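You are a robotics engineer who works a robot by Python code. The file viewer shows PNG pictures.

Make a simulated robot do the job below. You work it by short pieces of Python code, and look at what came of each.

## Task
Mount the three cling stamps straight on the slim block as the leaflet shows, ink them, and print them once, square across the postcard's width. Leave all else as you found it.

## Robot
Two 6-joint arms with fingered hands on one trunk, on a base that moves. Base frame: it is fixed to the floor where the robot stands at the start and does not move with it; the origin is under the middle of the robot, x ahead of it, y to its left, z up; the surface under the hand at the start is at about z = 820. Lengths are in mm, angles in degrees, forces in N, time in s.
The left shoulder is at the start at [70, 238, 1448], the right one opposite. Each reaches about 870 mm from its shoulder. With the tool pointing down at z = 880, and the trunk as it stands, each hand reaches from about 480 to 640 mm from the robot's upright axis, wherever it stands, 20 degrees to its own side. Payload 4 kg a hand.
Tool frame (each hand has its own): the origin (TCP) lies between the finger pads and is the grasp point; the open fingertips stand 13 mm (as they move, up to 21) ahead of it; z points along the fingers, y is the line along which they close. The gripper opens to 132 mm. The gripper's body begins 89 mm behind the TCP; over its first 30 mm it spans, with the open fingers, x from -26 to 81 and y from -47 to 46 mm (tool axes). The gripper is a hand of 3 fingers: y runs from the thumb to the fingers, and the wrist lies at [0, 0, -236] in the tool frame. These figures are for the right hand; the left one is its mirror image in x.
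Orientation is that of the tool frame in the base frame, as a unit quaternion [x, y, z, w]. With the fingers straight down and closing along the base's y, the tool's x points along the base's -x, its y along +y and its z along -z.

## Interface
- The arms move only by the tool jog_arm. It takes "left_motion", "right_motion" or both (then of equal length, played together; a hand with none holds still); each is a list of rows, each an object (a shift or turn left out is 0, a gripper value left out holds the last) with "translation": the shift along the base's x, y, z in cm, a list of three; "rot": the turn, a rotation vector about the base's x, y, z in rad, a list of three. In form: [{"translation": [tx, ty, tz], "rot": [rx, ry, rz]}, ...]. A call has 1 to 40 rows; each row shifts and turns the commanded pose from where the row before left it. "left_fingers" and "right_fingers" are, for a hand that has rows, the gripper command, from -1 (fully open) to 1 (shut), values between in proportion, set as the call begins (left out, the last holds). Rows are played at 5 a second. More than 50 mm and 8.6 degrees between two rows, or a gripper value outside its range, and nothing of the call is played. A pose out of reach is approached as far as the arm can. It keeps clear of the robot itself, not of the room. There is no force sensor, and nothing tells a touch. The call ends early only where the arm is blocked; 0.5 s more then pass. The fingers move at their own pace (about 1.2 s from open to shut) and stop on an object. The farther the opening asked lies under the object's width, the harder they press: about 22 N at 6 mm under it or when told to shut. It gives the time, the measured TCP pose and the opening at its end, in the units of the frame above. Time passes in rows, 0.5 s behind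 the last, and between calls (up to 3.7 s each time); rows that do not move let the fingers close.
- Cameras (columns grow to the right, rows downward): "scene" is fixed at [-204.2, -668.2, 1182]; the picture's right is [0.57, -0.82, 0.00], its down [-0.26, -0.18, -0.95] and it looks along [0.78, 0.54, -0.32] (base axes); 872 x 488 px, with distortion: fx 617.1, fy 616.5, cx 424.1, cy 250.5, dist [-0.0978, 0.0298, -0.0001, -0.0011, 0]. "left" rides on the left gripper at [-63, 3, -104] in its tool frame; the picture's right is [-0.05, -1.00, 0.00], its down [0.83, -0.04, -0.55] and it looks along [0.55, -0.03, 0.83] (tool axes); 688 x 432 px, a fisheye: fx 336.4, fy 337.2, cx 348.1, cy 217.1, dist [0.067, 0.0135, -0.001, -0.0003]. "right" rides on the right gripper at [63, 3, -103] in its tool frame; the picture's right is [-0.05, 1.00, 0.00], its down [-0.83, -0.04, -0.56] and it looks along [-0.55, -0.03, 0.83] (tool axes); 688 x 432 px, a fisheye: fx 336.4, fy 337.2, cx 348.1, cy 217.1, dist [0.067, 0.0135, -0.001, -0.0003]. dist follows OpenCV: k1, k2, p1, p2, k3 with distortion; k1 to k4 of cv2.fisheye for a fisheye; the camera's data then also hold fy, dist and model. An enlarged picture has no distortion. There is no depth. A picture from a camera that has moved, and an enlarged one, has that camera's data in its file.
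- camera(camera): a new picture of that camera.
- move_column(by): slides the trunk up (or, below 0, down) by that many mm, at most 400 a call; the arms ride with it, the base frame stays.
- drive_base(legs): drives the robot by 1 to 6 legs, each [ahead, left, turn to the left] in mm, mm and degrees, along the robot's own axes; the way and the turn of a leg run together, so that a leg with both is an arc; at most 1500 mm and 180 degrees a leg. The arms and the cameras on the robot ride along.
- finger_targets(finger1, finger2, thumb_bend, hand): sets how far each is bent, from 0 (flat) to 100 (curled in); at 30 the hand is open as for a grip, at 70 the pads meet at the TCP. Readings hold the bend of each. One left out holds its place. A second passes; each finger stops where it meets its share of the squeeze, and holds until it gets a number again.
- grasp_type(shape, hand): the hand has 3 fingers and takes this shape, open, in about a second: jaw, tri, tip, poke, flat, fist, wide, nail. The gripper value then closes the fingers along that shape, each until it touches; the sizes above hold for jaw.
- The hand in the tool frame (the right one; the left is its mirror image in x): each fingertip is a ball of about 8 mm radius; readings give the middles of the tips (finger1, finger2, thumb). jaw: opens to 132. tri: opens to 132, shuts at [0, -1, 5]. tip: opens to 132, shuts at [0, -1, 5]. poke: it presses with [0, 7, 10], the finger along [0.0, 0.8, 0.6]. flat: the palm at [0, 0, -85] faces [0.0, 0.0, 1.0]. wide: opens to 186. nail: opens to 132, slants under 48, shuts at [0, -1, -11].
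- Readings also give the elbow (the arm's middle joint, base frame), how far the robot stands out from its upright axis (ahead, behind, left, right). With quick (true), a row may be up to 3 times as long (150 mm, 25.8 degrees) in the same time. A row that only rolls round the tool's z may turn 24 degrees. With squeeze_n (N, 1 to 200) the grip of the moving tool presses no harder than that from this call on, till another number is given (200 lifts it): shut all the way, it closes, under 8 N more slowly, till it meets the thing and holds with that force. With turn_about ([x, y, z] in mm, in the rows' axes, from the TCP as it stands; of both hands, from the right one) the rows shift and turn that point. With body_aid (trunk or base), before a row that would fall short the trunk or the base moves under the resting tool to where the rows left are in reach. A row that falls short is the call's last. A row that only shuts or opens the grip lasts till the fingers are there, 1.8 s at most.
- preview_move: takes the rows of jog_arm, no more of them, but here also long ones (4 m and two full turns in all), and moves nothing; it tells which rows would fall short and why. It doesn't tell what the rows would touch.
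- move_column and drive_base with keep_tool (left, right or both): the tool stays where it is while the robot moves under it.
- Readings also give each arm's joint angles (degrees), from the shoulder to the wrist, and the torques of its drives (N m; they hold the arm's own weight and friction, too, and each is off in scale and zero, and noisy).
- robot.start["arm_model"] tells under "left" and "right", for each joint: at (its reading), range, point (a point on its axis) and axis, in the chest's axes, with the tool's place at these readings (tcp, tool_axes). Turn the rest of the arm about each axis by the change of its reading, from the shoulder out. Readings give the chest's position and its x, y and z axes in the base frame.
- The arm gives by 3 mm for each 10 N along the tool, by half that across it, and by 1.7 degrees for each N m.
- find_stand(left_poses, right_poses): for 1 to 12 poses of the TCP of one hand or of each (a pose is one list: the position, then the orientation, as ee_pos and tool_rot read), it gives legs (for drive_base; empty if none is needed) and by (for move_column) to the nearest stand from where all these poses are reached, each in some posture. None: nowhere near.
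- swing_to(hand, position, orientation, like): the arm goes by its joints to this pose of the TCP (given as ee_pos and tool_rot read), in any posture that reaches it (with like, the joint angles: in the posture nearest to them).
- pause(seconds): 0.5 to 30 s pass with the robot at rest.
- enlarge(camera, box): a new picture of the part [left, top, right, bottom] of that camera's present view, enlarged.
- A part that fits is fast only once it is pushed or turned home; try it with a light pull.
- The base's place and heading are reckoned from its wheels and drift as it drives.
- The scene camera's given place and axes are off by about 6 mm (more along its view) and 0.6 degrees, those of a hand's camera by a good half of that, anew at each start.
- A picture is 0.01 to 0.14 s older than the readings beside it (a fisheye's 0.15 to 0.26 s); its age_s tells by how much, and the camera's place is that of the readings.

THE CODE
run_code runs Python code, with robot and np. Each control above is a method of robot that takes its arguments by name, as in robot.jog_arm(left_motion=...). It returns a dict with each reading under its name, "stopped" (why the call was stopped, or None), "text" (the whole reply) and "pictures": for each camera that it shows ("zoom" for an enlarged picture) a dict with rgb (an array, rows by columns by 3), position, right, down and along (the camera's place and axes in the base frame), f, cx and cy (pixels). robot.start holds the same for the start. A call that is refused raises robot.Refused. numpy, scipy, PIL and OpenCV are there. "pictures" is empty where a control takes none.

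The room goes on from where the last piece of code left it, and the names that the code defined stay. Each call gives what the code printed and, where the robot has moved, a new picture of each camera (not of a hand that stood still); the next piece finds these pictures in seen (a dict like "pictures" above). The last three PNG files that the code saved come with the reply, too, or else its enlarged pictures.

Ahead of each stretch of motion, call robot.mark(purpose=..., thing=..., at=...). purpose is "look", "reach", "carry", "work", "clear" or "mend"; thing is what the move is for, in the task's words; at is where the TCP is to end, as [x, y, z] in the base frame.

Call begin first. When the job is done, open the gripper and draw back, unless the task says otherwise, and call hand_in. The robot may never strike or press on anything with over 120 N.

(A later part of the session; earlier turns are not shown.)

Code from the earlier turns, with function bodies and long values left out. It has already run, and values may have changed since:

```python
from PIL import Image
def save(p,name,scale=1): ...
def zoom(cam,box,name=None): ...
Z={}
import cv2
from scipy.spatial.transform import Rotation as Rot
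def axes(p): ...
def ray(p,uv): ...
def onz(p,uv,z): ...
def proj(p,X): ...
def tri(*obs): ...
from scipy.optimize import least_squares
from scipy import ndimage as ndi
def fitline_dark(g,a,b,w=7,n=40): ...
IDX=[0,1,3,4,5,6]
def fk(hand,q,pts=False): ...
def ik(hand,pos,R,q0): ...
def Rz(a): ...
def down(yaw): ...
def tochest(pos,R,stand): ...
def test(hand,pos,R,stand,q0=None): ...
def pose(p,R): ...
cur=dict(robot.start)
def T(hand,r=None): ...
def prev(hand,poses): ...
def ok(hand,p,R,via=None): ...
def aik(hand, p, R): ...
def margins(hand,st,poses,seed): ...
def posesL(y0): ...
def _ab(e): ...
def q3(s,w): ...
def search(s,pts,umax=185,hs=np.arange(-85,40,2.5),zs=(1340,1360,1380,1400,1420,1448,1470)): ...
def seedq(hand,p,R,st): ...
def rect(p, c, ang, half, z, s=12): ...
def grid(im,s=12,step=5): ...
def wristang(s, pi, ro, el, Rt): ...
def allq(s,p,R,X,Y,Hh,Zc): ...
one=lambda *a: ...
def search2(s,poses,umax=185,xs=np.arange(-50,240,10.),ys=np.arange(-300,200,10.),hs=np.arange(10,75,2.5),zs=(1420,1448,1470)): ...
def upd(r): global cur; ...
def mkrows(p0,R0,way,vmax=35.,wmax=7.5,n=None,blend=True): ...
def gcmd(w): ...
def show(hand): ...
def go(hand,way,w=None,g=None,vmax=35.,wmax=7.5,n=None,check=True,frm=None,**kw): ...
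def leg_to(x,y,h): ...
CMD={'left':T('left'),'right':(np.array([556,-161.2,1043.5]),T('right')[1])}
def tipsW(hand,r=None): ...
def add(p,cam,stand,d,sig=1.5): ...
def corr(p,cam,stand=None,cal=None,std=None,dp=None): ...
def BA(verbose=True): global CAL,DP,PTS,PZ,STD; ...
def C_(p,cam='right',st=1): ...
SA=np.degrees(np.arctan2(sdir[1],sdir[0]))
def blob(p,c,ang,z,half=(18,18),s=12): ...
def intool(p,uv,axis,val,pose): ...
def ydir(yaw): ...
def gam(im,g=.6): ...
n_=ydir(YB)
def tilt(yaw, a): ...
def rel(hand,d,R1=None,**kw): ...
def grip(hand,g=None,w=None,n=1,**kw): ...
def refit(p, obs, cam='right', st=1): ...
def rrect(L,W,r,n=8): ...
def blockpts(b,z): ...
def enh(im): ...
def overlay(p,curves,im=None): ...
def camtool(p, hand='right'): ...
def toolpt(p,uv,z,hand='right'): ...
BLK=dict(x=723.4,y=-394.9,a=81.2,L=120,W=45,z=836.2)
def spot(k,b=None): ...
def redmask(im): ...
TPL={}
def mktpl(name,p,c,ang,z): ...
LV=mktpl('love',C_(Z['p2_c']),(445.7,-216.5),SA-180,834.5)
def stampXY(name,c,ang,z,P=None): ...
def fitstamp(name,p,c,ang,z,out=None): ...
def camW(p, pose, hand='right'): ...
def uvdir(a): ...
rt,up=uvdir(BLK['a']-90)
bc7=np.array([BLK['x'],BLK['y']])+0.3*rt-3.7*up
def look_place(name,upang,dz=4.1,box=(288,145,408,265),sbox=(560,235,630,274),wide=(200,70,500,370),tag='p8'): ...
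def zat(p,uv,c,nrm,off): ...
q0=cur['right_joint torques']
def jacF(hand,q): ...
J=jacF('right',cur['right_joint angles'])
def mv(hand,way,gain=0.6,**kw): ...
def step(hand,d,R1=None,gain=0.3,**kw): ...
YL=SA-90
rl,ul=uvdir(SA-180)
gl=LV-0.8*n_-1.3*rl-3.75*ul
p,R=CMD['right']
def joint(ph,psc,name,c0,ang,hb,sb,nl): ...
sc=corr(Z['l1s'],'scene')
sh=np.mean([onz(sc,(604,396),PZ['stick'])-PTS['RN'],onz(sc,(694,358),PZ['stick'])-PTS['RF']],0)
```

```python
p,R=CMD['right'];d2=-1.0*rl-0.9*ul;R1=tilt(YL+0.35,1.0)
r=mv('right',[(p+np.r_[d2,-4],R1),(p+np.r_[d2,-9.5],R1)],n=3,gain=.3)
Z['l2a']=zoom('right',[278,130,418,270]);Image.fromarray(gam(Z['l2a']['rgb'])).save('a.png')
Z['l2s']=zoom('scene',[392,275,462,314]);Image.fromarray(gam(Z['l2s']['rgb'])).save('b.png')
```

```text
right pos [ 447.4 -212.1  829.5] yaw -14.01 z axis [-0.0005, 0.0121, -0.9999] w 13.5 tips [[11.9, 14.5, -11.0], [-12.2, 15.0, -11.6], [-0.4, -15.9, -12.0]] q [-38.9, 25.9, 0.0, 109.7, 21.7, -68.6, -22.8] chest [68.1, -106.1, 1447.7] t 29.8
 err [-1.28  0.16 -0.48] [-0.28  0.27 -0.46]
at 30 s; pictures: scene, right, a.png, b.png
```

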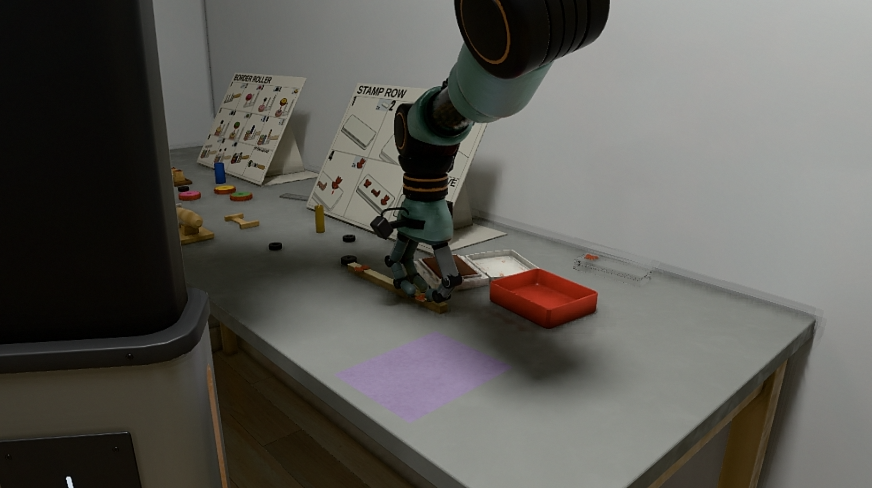

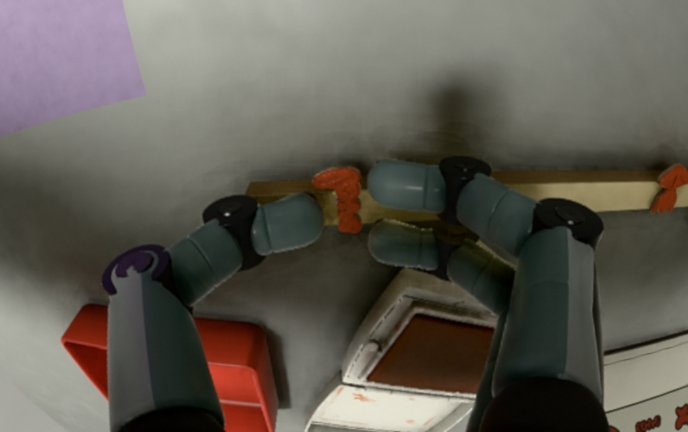

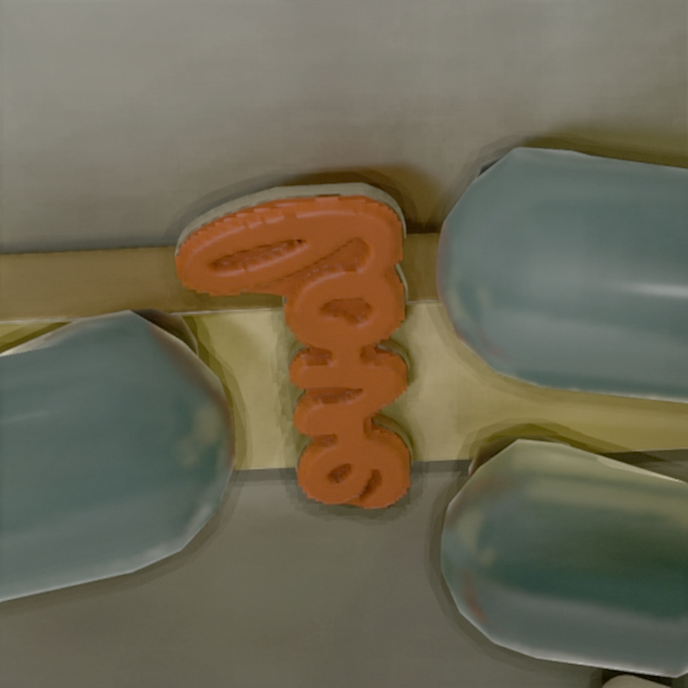

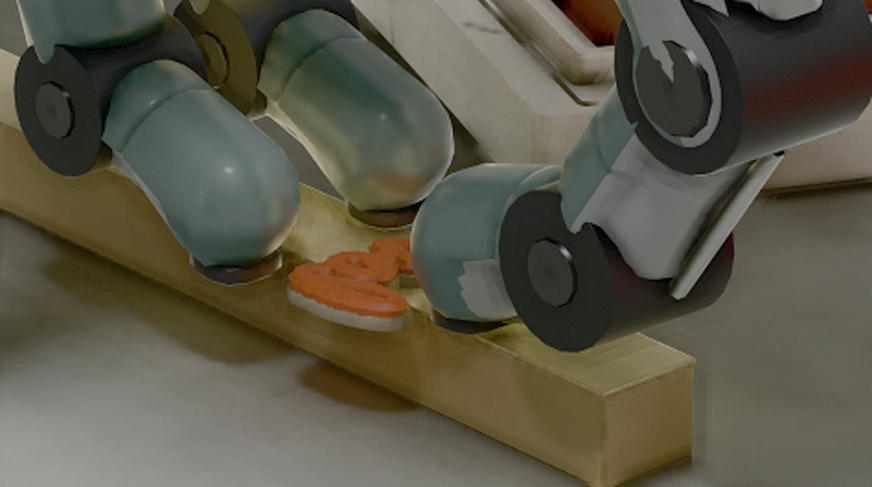

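```python
r=grip('right',g=1,squeeze_n=5)
Z['l3a']=zoom('right',[278,130,418,270]);Image.fromarray(gam(Z['l3a']['rgb'])).save('a.png')
Z['l3s']=zoom('scene',[392,275,462,314]);Image.fromarray(gam(Z['l3s']['rgb'])).save('b.png')
```

```text
right pos [ 447.8 -214.3  830.6] yaw -13.9 z axis [0.0007, 0.0221, -0.9998] w 8.6 tips [[12.2, 12.4, -11.4], [-12.4, 10.8, -10.9], [-0.4, -15.6, -11.4]] q [-39.3, 26.5, 0.0, 109.8, 22.5, -67.8, -22.7] chest [68.0, -106.1, 1447.7] t 30.7
at 31 s; pictures: scene, right, a.png, b.png
```

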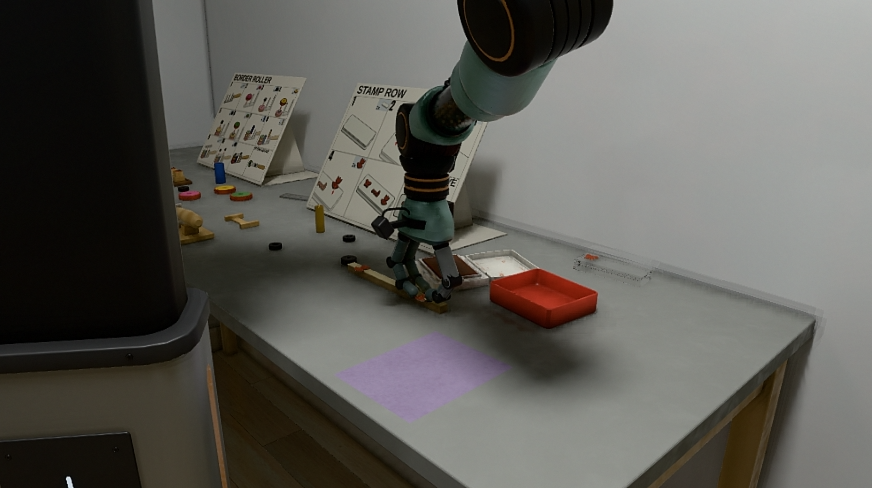

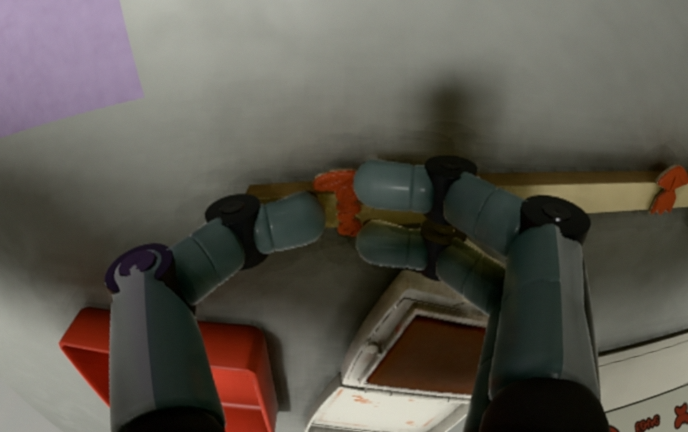

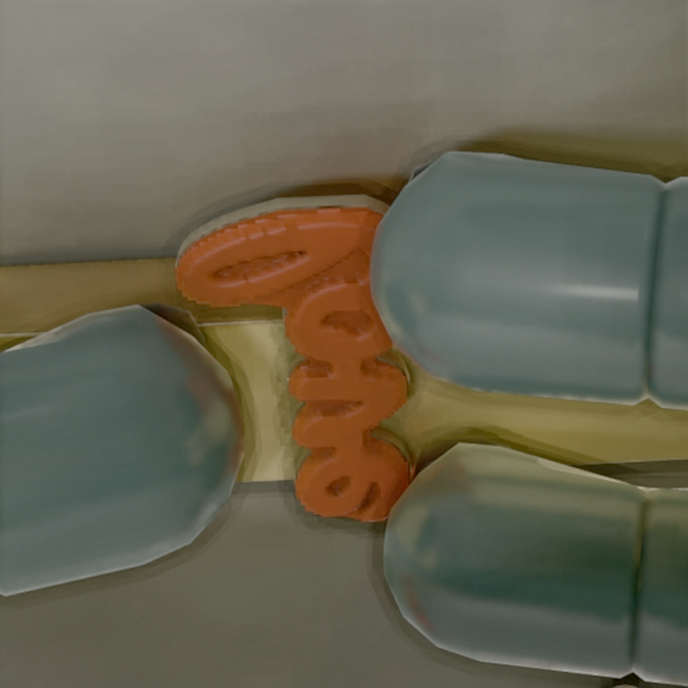

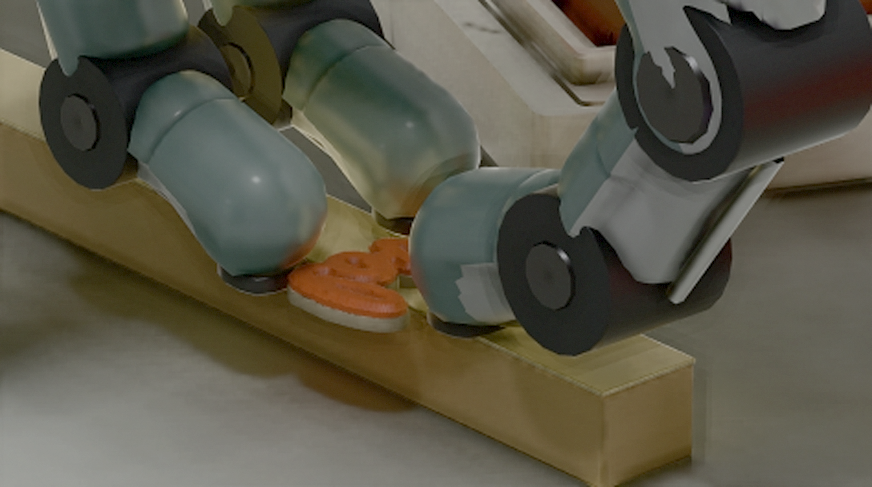

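```python
robot.mark(purpose='carry',thing='love stamp',at=[448,-213,835])
r=step('right',[0,0,5],n=3,gain=.2)
Z['l4a']=zoom('right',[278,130,418,270]);Image.fromarray(gam(Z['l4a']['rgb'])).save('a.png')
Z['l4s']=zoom('scene',[392,275,462,314]);Image.fromarray(gam(Z['l4s']['rgb'])).save('b.png')
```

```text
right pos [ 447.2 -213.   834.3] yaw -13.9 z axis [0.0007, 0.0221, -0.9998] w 7.8 tips [[11.5, 11.6, -9.4], [-12.4, 10.8, -10.9], [-0.4, -15.6, -11.4]] q [-39.8, 27.1, 0.0, 110.7, 22.8, -67.9, -22.1] chest [68.3, -105.6, 1447.7] t 31.8
 err [-1.09 -0.79 -0.54] [ 0.38  0.12 -0.21]
at 32 s; pictures: scene, right, a.png, b.png
```

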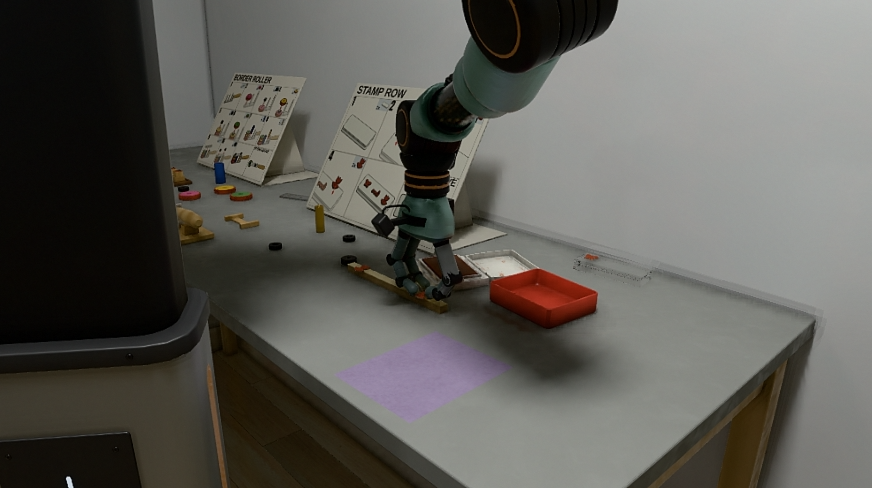

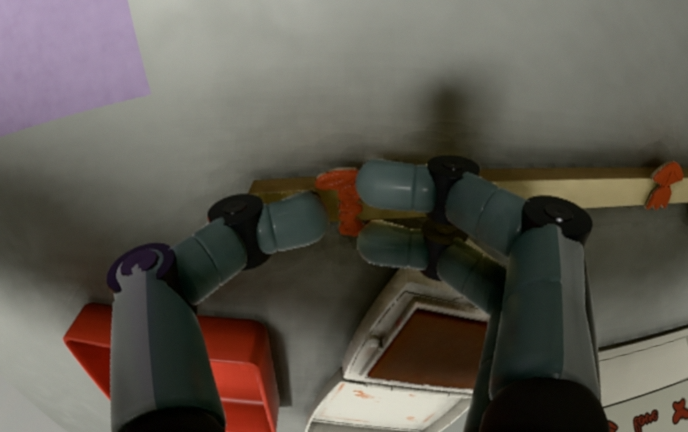

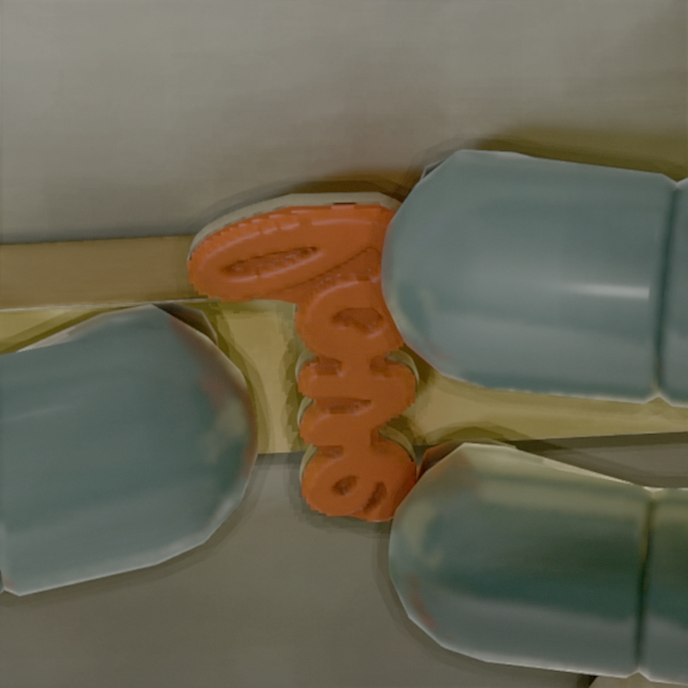

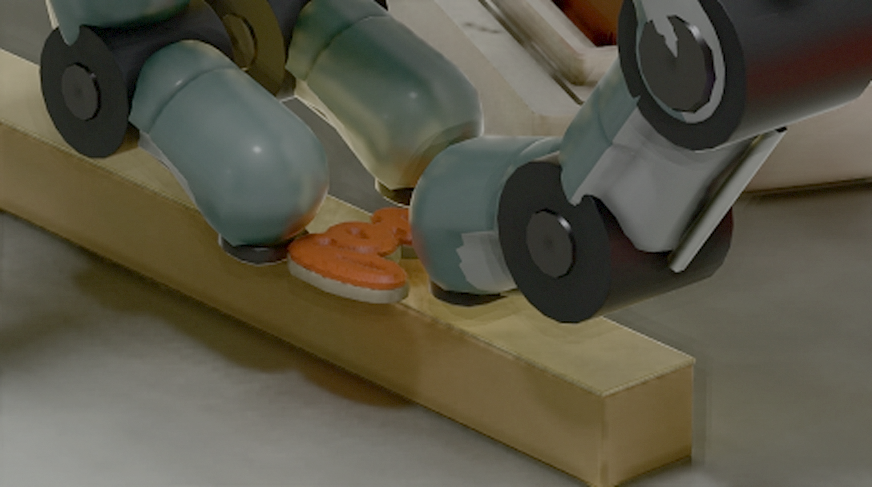

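```python
bcn=bc7-0.6*rt+0.9*up
Y2=BLK['a']
# stamp centre relative to TCP (tool x ~ +0.2, tool y ~ -4)
t2=bcn+4.2*ydir(Y2);print(t2)
robot.mark(purpose='carry',thing='love stamp',at=[*map(float,t2),834.5])
p,R=CMD['right']
r=mv('right',[(p+[2,-2,30],R),(p+[45,-30,52],tilt(5,1.1)),(np.r_[t2+[-50,25],888],tilt(72,1.1)),(np.r_[t2+[-6,2],866],tilt(Y2,1.1)),(np.r_[t2,841.5],tilt(Y2,1.1))],vmax=28,wmax=7)
c,a=look_place('love',Y2-90,dz=3.6,sbox=(578,240,648,279),tag='l5')
```

```text
[ 716.53 -393.53]
right pos [ 716.9 -394.3  840.2] yaw 80.92 z axis [-0.021, 0.0031, -0.9998] w 7.5 tips [[11.5, 11.6, -9.4], [-12.4, 10.8, -10.9], [-0.2, -14.5, -10.9]] q [-11.2, 52.5, 0.0, 53.0, 65.7, -60.0, -160.8] chest [69.3, -105.6, 1447.5] t 35.8
 err [ 0.37 -0.77 -1.3 ] [ 0.    0.12 -0.28]
love centre [ 719.68 -394.1 ] up -14.54 inliers 0.43 grow 0.17
stamp in block frame -0.5215246300690632 -0.09601568967079041 angle -5.735161567459283
at 36 s; pictures: scene, right, a.png, b.png, c.png
```

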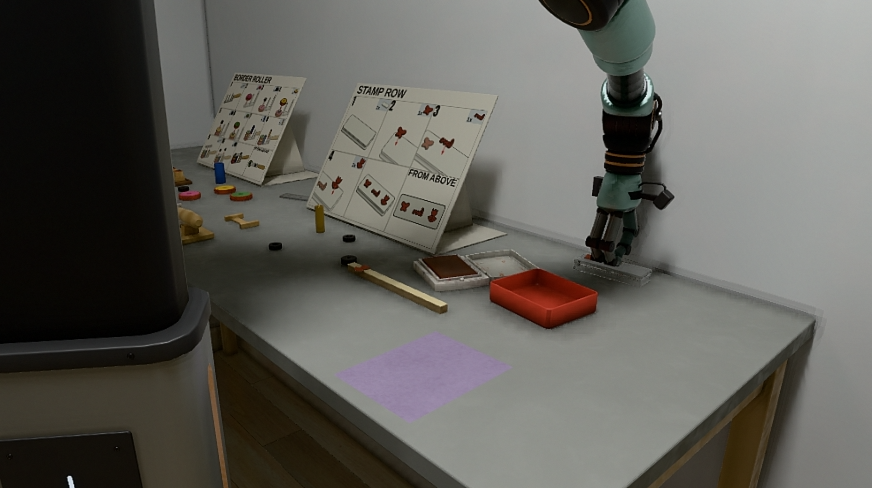

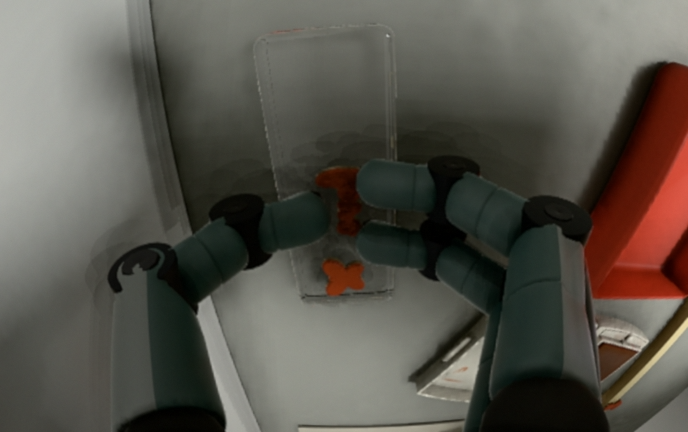

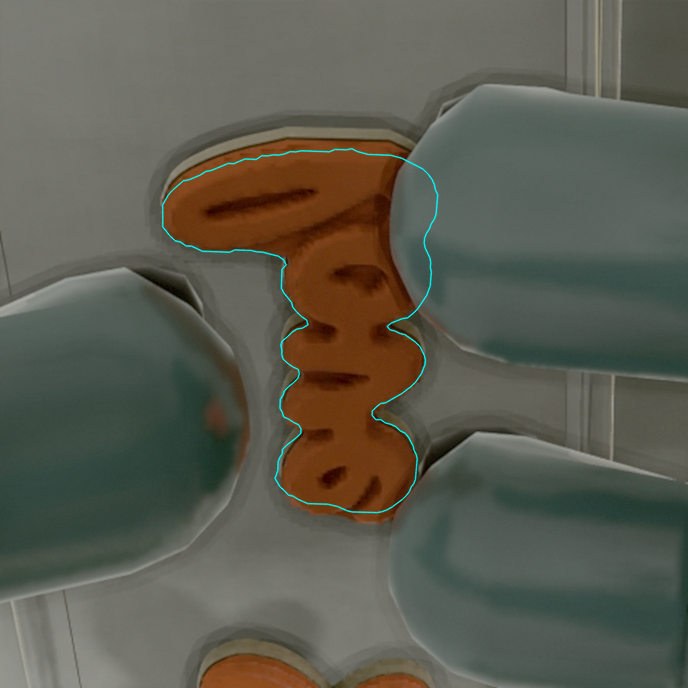

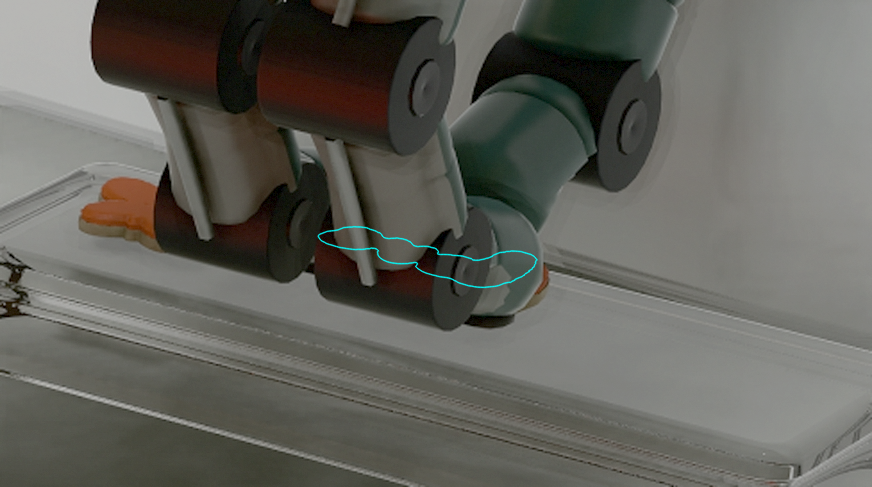

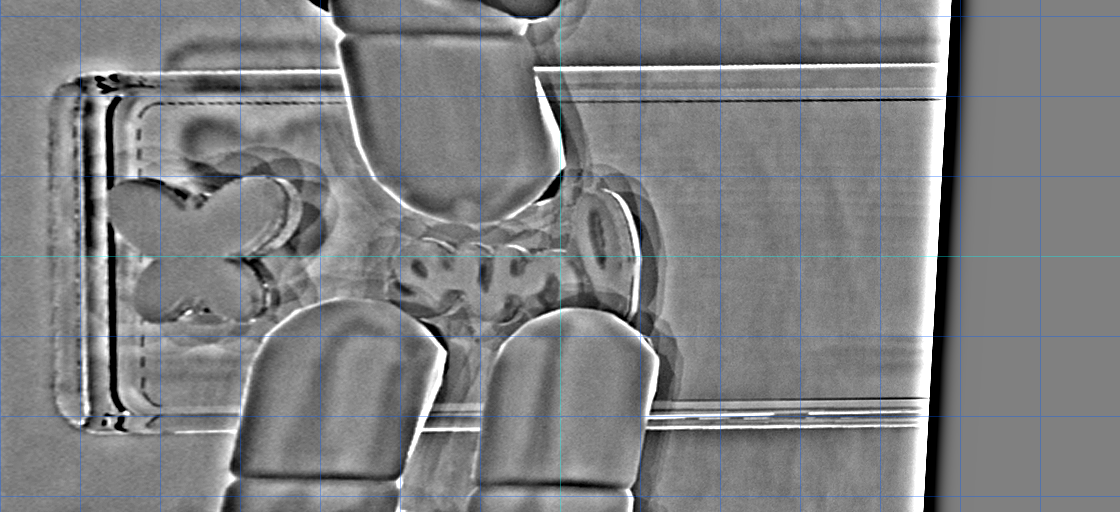

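```python
def fit6(name,p,c,ang,z,out='a.png',seed=None):
    m=ndi.binary_opening(ndi.binary_fill_holes(redmask(p['rgb'])),iterations=2);lab,n=ndi.label(m)
    u0=proj(p,[*c,z])[0];cm=np.array(ndi.center_of_mass(m,lab,range(1,n+1)))[:,::-1];ar=ndi.sum(m,lab,range(1,n+1))
    k=np.argmin(np.linalg.norm(cm-u0,axis=1)+1e4*(ar<2000))+1
    cs=max(cv2.findContours((lab==k).astype('u1'),cv2.RETR_EXTERNAL,cv2.CHAIN_APPROX_NONE)[0],key=len)[::2,0,:].astype(float)
    D=np.c_[(cs[:,0]-p['cx'])/p['f'],(cs[:,1]-p['cy'])/p['f'],np.ones(len(cs))]@axes(p).T;o=np.array(p['position'])
    def frame(x): return np.array([x[0],x[1],z]),Rz(x[2]-90)@Rot.from_euler('xy',x[3:5],degrees=True).as_matrix()
    def f(x):
        P,R=frame(x);oo=R.T@(o-P);dd=D@R;Q=oo+dd*(-oo[2]/dd[:,2:])
        return np.r_[ndi.map_coordinates(TPL[name]['sd'],[216-Q[:,1]*12,216+Q[:,0]*12],order=1,mode='nearest')+x[5],x[3]/60,x[4]/60,x[5]]
    x=np.array([*c,ang,0,0,0.]);xs=[1,1,4,8,8,.3]
    for fs,ls in [(.4,'soft_l1'),(.2,'cauchy'),(.1,'cauchy')]: x=least_squares(f,x,loss=ls,f_scale=fs,x_scale=xs,diff_step=None,jac='3-point').x
    P,R=frame(x);X=P+np.c_[TPL[name]['out'][::4],np.zeros(len(TPL[name]['out'][::4]))]@R.T
    print(name,'c',x[:2],'up',round(x[2],2),'tilt about u, v',x[3:5],'grow',round(x[5],2),'inl',round((abs(f(x))<.15).mean(),2))
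    if out: Image.fromarray(overlay(p,[(X,(0,255,255))],gam(p['rgb']))).save(out)
    return x
def edgeprof(p,c,a,z,u=None,v=None,span=(-3,3)):
    # brightest thin line near the expected edge, in a rectified strip
    s=12;im=rect(p,c,a-90,(70,32),z,s).astype('f4').mean(2);h=im-cv2.GaussianBlur(im,(0,0),8);H,W=h.shape
    if isinstance(u,tuple):
        pr=h[:,int(W/2+u[0]*s):int(W/2+u[1]*s)].mean(1);ax=(H/2-np.arange(H))/s;k=(ax>v+span[0])&(ax<v+span[1])
    else:
        pr=h[int(H/2-v[1]*s):int(H/2-v[0]*s)].mean(0);ax=(np.arange(W)-W/2)/s;k=(ax>u+span[0])&(ax<u+span[1])
    return ax[k][np.argmax(pr[k])]
ps=T('right');x=fit6('love',camW(Z['l5d'],ps),c,a,ps[0][2]+3.6)
Z['l5w']=zoom('right',[210,10,490,310]);pw=camW(Z['l5w'],ps)
Image.fromarray(grid(enh(rect(pw,bc7,BLK['a']-90,(70,32),834.8,8)),8,10)).save('c.png')
for uu in [(-42,-32),(15,25),(30,40),(45,55)]: print(uu,edgeprof(pw,bc7,BLK['a'],834.8,uu,23.5,(-1.5,2)),edgeprof(pw,bc7,BLK['a'],834.8,uu,-21.5,(-1.5,1)))
Z['l5b']=zoom('right',[300,230,390,320]);xb=fit6('bf',camW(Z['l5b'],ps),bc7-40*rt,-8.8,838.4,'b.png');print((xb[:2]-bc7)@rt,(xb[:2]-bc7)@up,(x[:2]-bc7)@rt,(x[:2]-bc7)@up)
```

```text
love c [ 719.76 -394.23] up -12.94 tilt about u, v [-0.37  7.54] grow 0.18 inl 0.52
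(-42, -32) 23.083333333333332 -21.833333333333332
(15, 25) 23.666666666666668 -21.333333333333332
(30, 40) 23.833333333333332 -21.25
(45, 55) 24.0 -21.083333333333332
bf c [ 726.7  -353.32] up -8.45 tilt about u, v [0.56 0.8 ] grow -0.04 inl 0.7
-41.89072784484468 0.6021524658073744 -0.40226629713642076 -0.0025517992188265983
at 36 s; pictures: a.png, c.png, b.png
```

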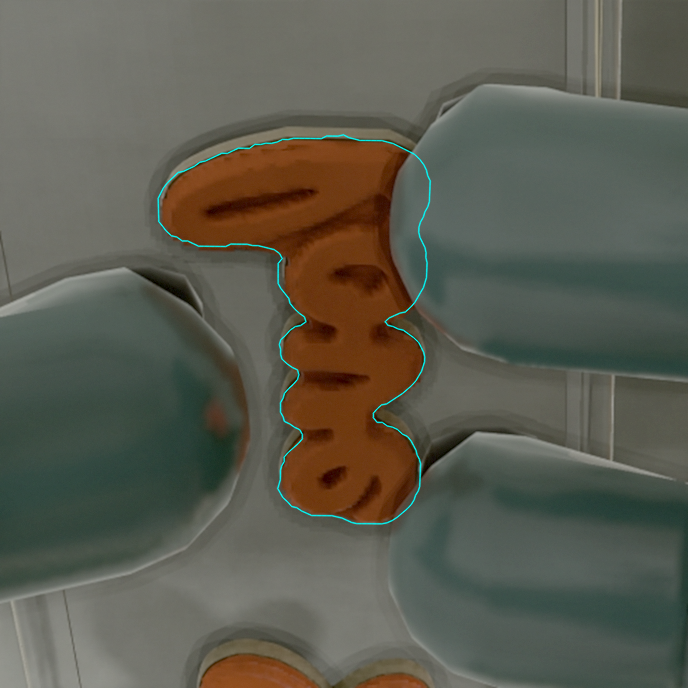

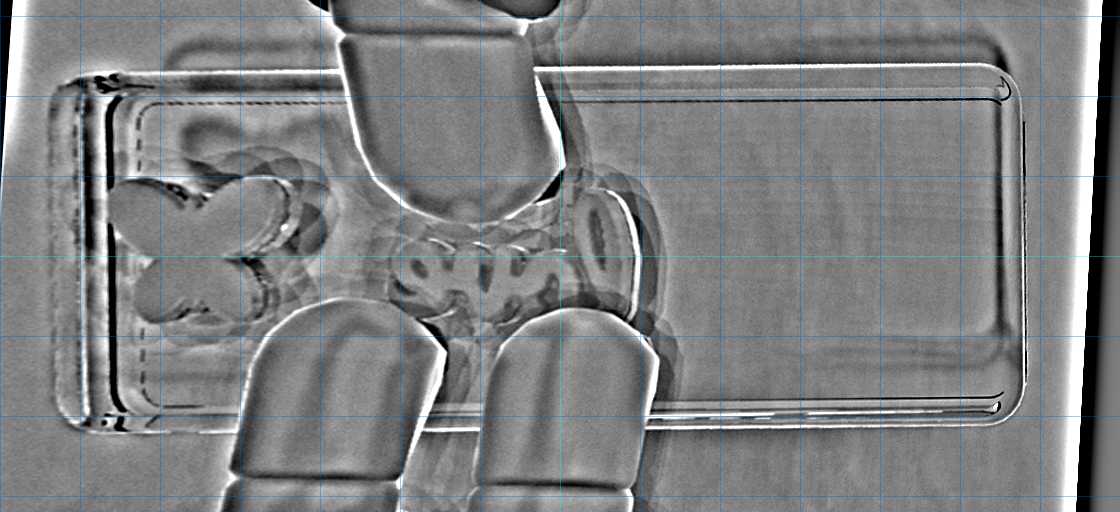

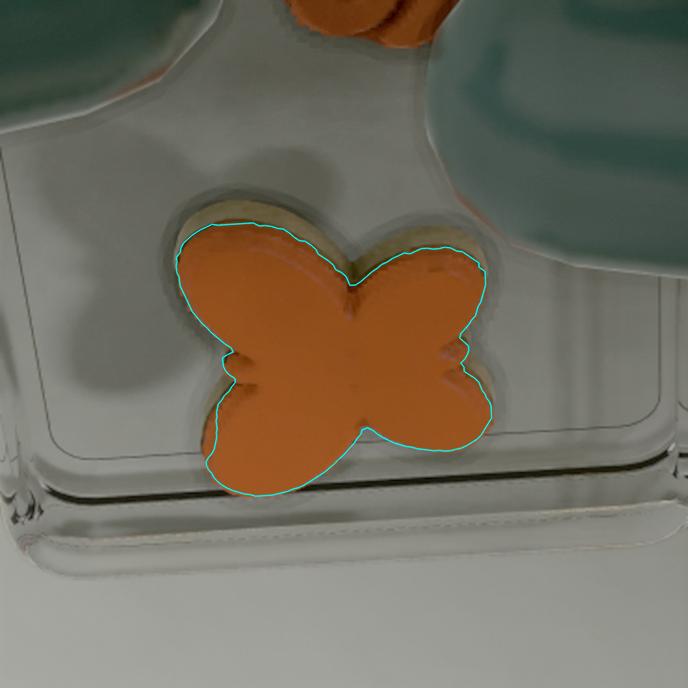

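```python
r=step('right',np.r_[-2.4*rt+1.05*up+[0,-0.2],-3.6],Rz(4.9)@CMD['right'][1],n=3)
def blockfit(pw,c0,a0,us=((-42,-32),(15,25),(30,40),(45,52)),ends=(58.2,)):
    U=[np.mean(u) for u in us];hi=[edgeprof(pw,c0,a0,834.8,u,22.5,(-1.5,1.8)) for u in us];lo=[edgeprof(pw,c0,a0,834.8,u,-22.5,(-1.8,1.5)) for u in us]
    k=np.polyfit(U,(np.array(hi)+lo)/2,1);print('edges',np.array(hi),np.array(lo),'v0',round(k[1],2),'angle',round(np.degrees(k[0]),2));return k
bc5=bc7-2.9*rt+1.05*up;A5=81.75;rt5,up5=uvdir(A5-90)
ps=T('right');Z['l6d']=zoom('right',[288,145,408,265]);Z['l6w']=zoom('right',[210,10,490,310]);Z['l6s']=zoom('scene',[578,240,648,279])
x=fit6('love',camW(Z['l6d'],ps),bc5,-8.3,ps[0][2]+3.6);pw=camW(Z['l6w'],ps);k=blockfit(pw,bc5,A5)
print('love in frame',(x[:2]-bc5)@rt5,(x[:2]-bc5)@up5,x[2]-(A5-90))
Image.fromarray(grid(enh(rect(pw,bc5,A5-90,(70,32),834.8,8)),8,10)).save('c.png');Image.fromarray(gam(Z['l6s']['rgb'])).save('b.png')
```

```text
right pos [ 717.7 -392.8  837.5] yaw 86.03 z axis [-0.0226, 0.0008, -0.9997] w 7.5 tips [[11.5, 11.6, -9.4], [-12.4, 10.8, -10.9], [-0.2, -14.5, -10.9]] q [-9.8, 51.7, 0.0, 51.7, 64.5, -60.3, -166.3] chest [69.0, -105.8, 1447.5] t 36.7
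 err [-0.46 -0.82  0.38] [-0.03  0.13  0.1 ]
love c [ 720.56 -392.48] up -7.94 tilt about u, v [0.34 7.52] grow 0.18 inl 0.52
edges [22.17 22.75 23.   23.17] [-24.08 -23.42 -23.33 -23.17] v0 -0.55 angle 0.64
love in frame 0.6392492417897648 -0.5365204275942493 0.3132924207316332
at 37 s; pictures: scene, right, a.png, c.png, b.png
```

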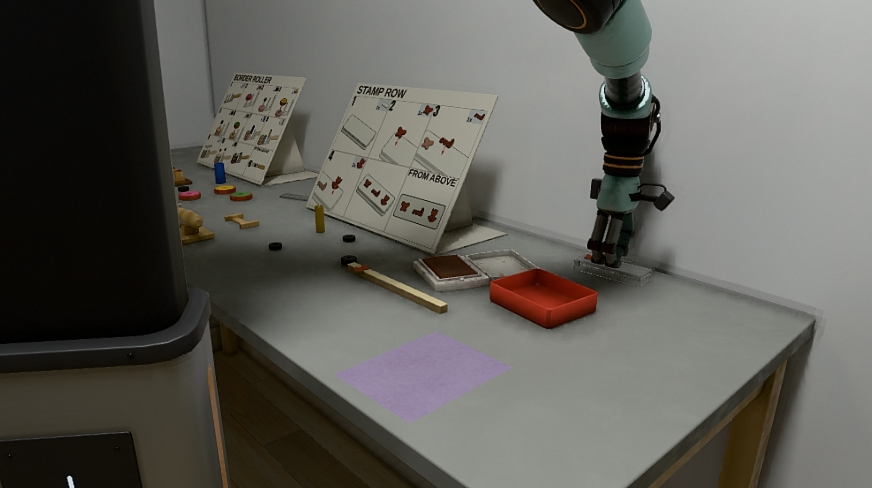

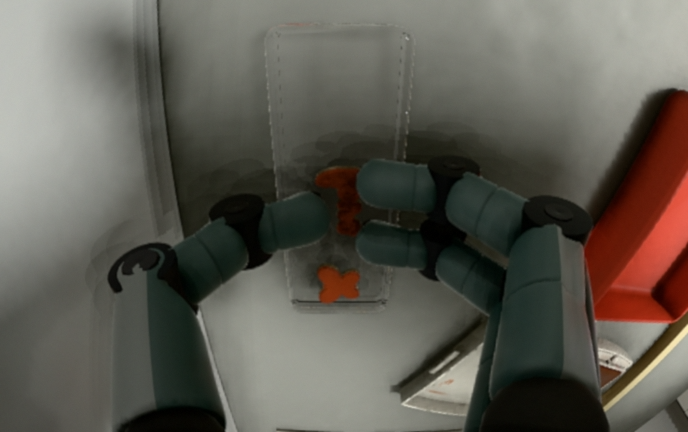

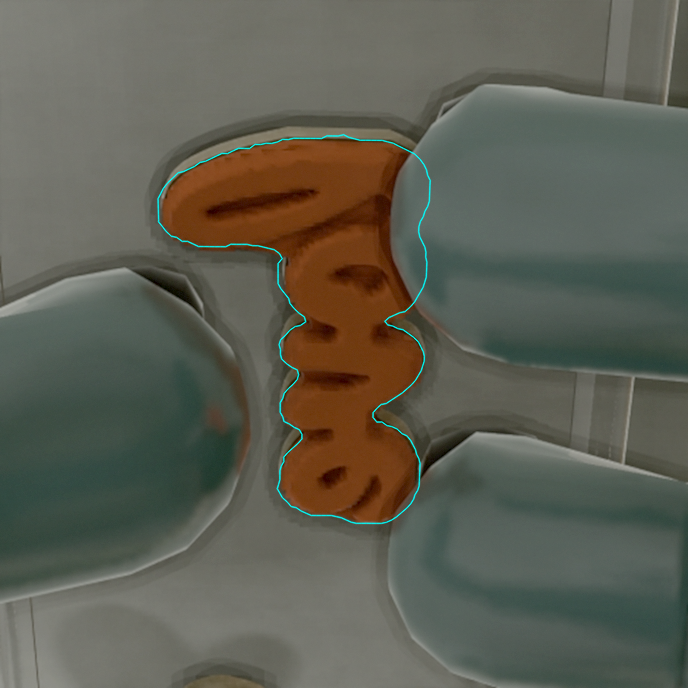

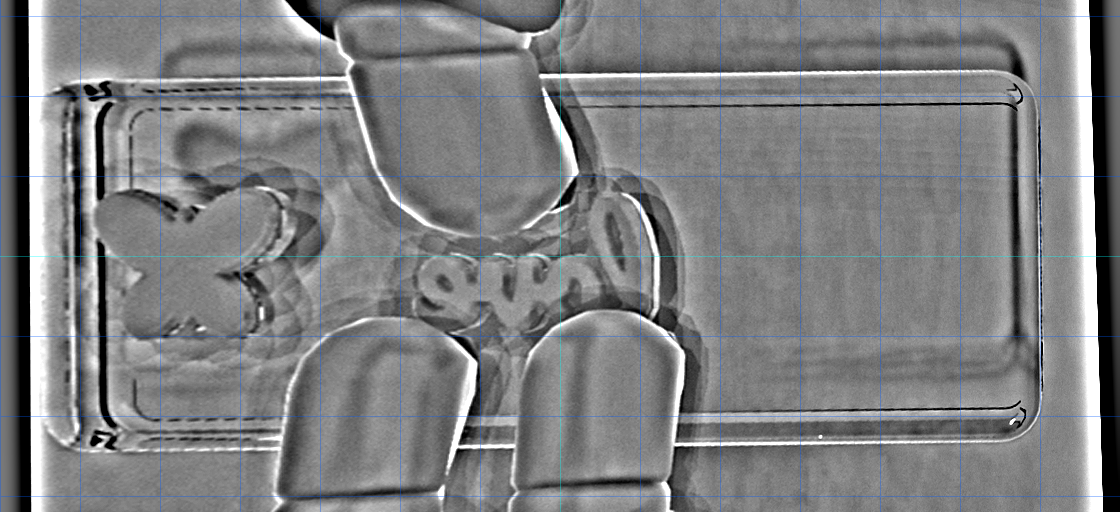

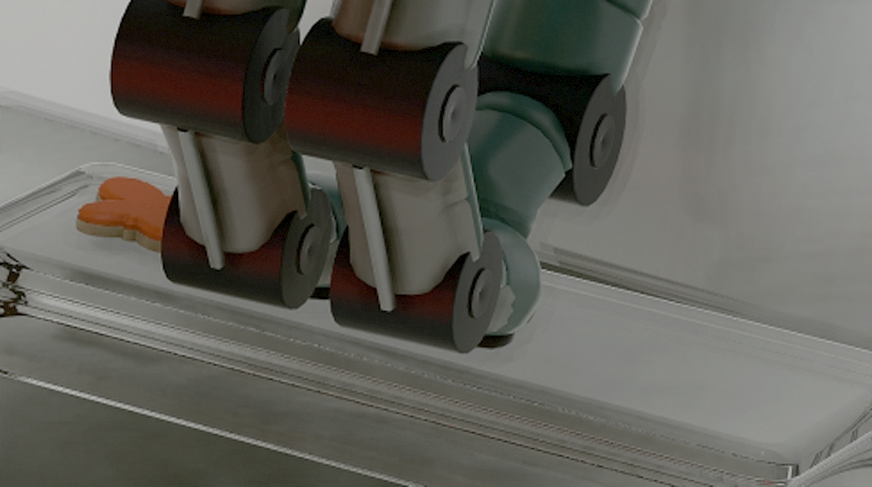

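```python
p,R=CMD['right'];R1=Rz(0.3)@Rot.from_rotvec(np.r_[up5,0]*np.radians(-4)).as_matrix()@R
d2=-1.4*rt5
r=mv('right',[(p+np.r_[d2,0.4],R1),(p+np.r_[d2,-2.8],R1)],n=4,gain=.1)
ps=T('right');Z['l7d']=zoom('right',[288,145,408,265]);Z['l7w']=zoom('right',[210,20,490,320]);Z['l7s']=zoom('scene',[578,240,648,279])
A5+=0.64;rt5,up5=uvdir(A5-90);bc5=bc5-1.2*rt5-0.55*up5
x=fit6('love',camW(Z['l7d'],ps),bc5,-8,838.6);pw=camW(Z['l7w'],ps);k=blockfit(pw,bc5,A5)
print('love in frame',(x[:2]-bc5)@rt5,(x[:2]-bc5)@up5,x[2]-(A5-90))
Image.fromarray(grid(enh(rect(pw,bc5,A5-90,(70,32),834.8,8)),8,10)).save('c.png');Image.fromarray(gam(Z['l7s']['rgb'])).save('b.png')
```

```text
right pos [ 717.1 -391.5  836.2] yaw 86.23 z axis [-0.0262, -0.0656, -0.9975] w 7.8 tips [[11.5, 11.6, -9.4], [-12.4, 10.8, -10.9], [-0.1, -14.4, -11.4]] q [-8.1, 50.4, 0.0, 52.5, 57.5, -62.5, -162.8] chest [68.8, -106.5, 1447.8] t 37.9
 err [-1.12 -0.66  1.77] [ 0.14 -0.26  0.06]
love c [ 719.85 -390.33] up -8.26 tilt about u, v [1.46 5.93] grow 0.16 inl 0.52
edges [21.83 22.08 22.17 22.17] [-22.58 -23.92 -23.92 -23.83] v0 -0.65 angle -0.35
love in frame -0.20653900100854664 -0.9829421841695563 -0.6498674491175365
at 38 s; pictures: scene, right, a.png, c.png, b.png
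```

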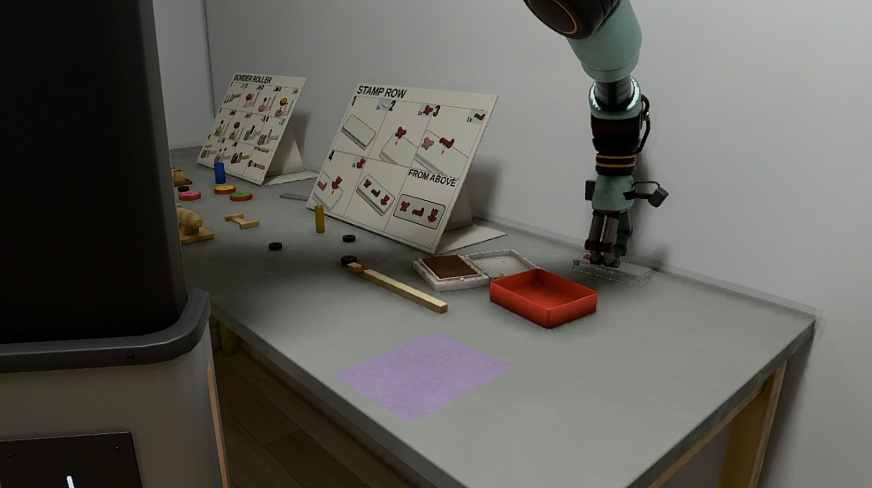

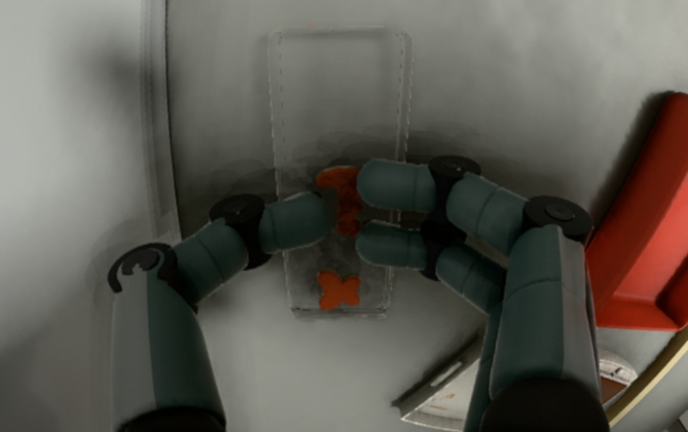

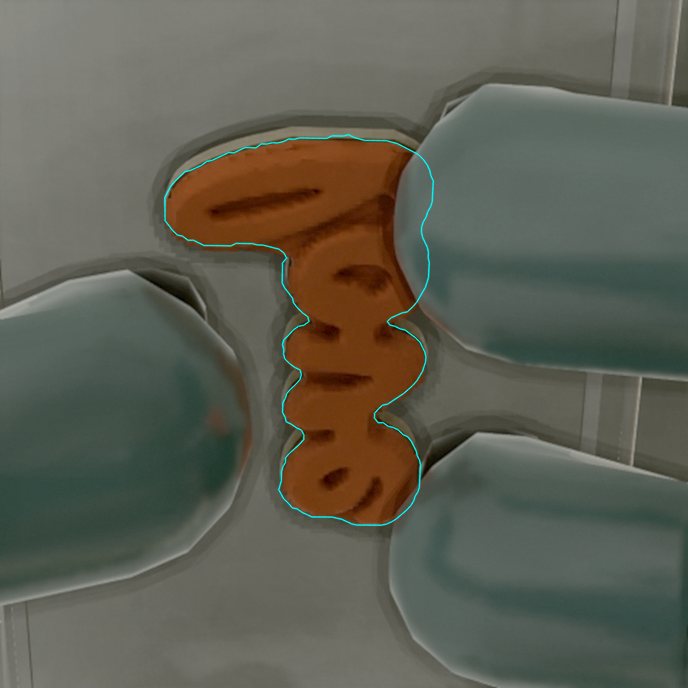

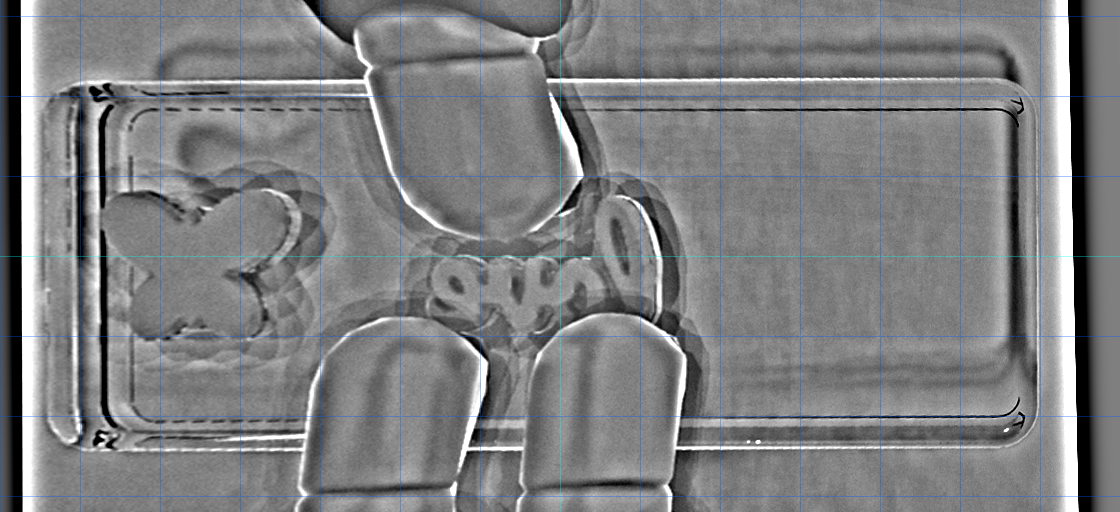

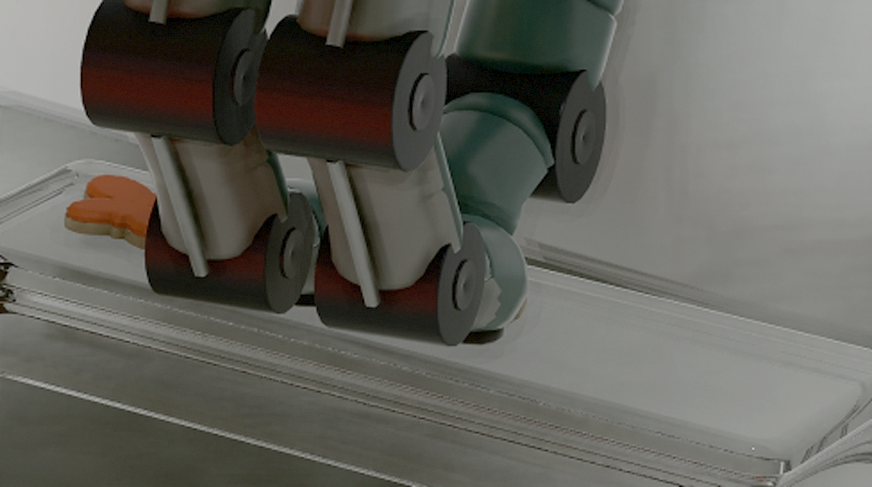

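```python
robot.mark(purpose='clear',thing='love stamp',at=[717,-391,836])
r=grip('right',w=16,n=2)
Z['l8d']=zoom('right',[288,145,408,265]);ps=T('right');x=fit6('love',camW(Z['l8d'],ps),bc5,-8,838.6,'c.png')
cl=x[:2]+1.2*rt5-3.0*up5
Yp=82.4;tp=cl+14.5*ydir(Yp)+1.3*ydir(Yp+90)*0
robot.mark(purpose='work',thing='press the love stamp on the block',at=[*map(float,tp),835])
p,R=CMD['right']
r=mv('right',[(p+[0,0,8],R),(np.r_[tp,845],tilt(Yp,1.5))],n=4)
ps=T('right');Z['l9d']=zoom('right',[250,130,390,270]);Z['l9s']=zoom('scene',[578,240,648,279])
x=fit6('love',camW(Z['l9d'],ps),x[:2],-8,838.6);Image.fromarray(gam(Z['l9s']['rgb'])).save('b.png')
```

```text
right pos [ 718.3 -390.9  833.6] yaw 86.23 z axis [-0.0262, -0.0656, -0.9975] w 16.0 tips [[12.3, 16.4, -9.8], [-11.9, 14.9, -11.3], [0.2, -18.1, -11.7]] q [-8.1, 50.3, 0.0, 52.5, 57.6, -62.4, -162.7] chest [69.0, -106.8, 1447.7] t 39.2
love c [ 721.57 -390.51] up -8.78 tilt about u, v [-0.54  3.26] grow 0.13 inl 0.65
right pos [ 703.  -390.2  844.8] yaw 82.78 z axis [-0.0266, 0.0059, -0.9996] w 15.8 tips [[12.3, 16.4, -9.8], [-11.6, 15.5, -11.0], [0.1, -17.8, -11.1]] q [-15.8, 54.0, 0.0, 58.5, 67.3, -59.5, -158.8] chest [69.2, -108.2, 1448.0] t 40.3
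 err [-1.07 -0.82 -0.2 ] [0.15 0.03 0.38]
love c [ 720.4  -389.37] up -8.67 tilt about u, v [1.15 6.72] grow -0.13 inl 0.64
at 40 s; pictures: scene, right, c.png, a.png, b.png
```

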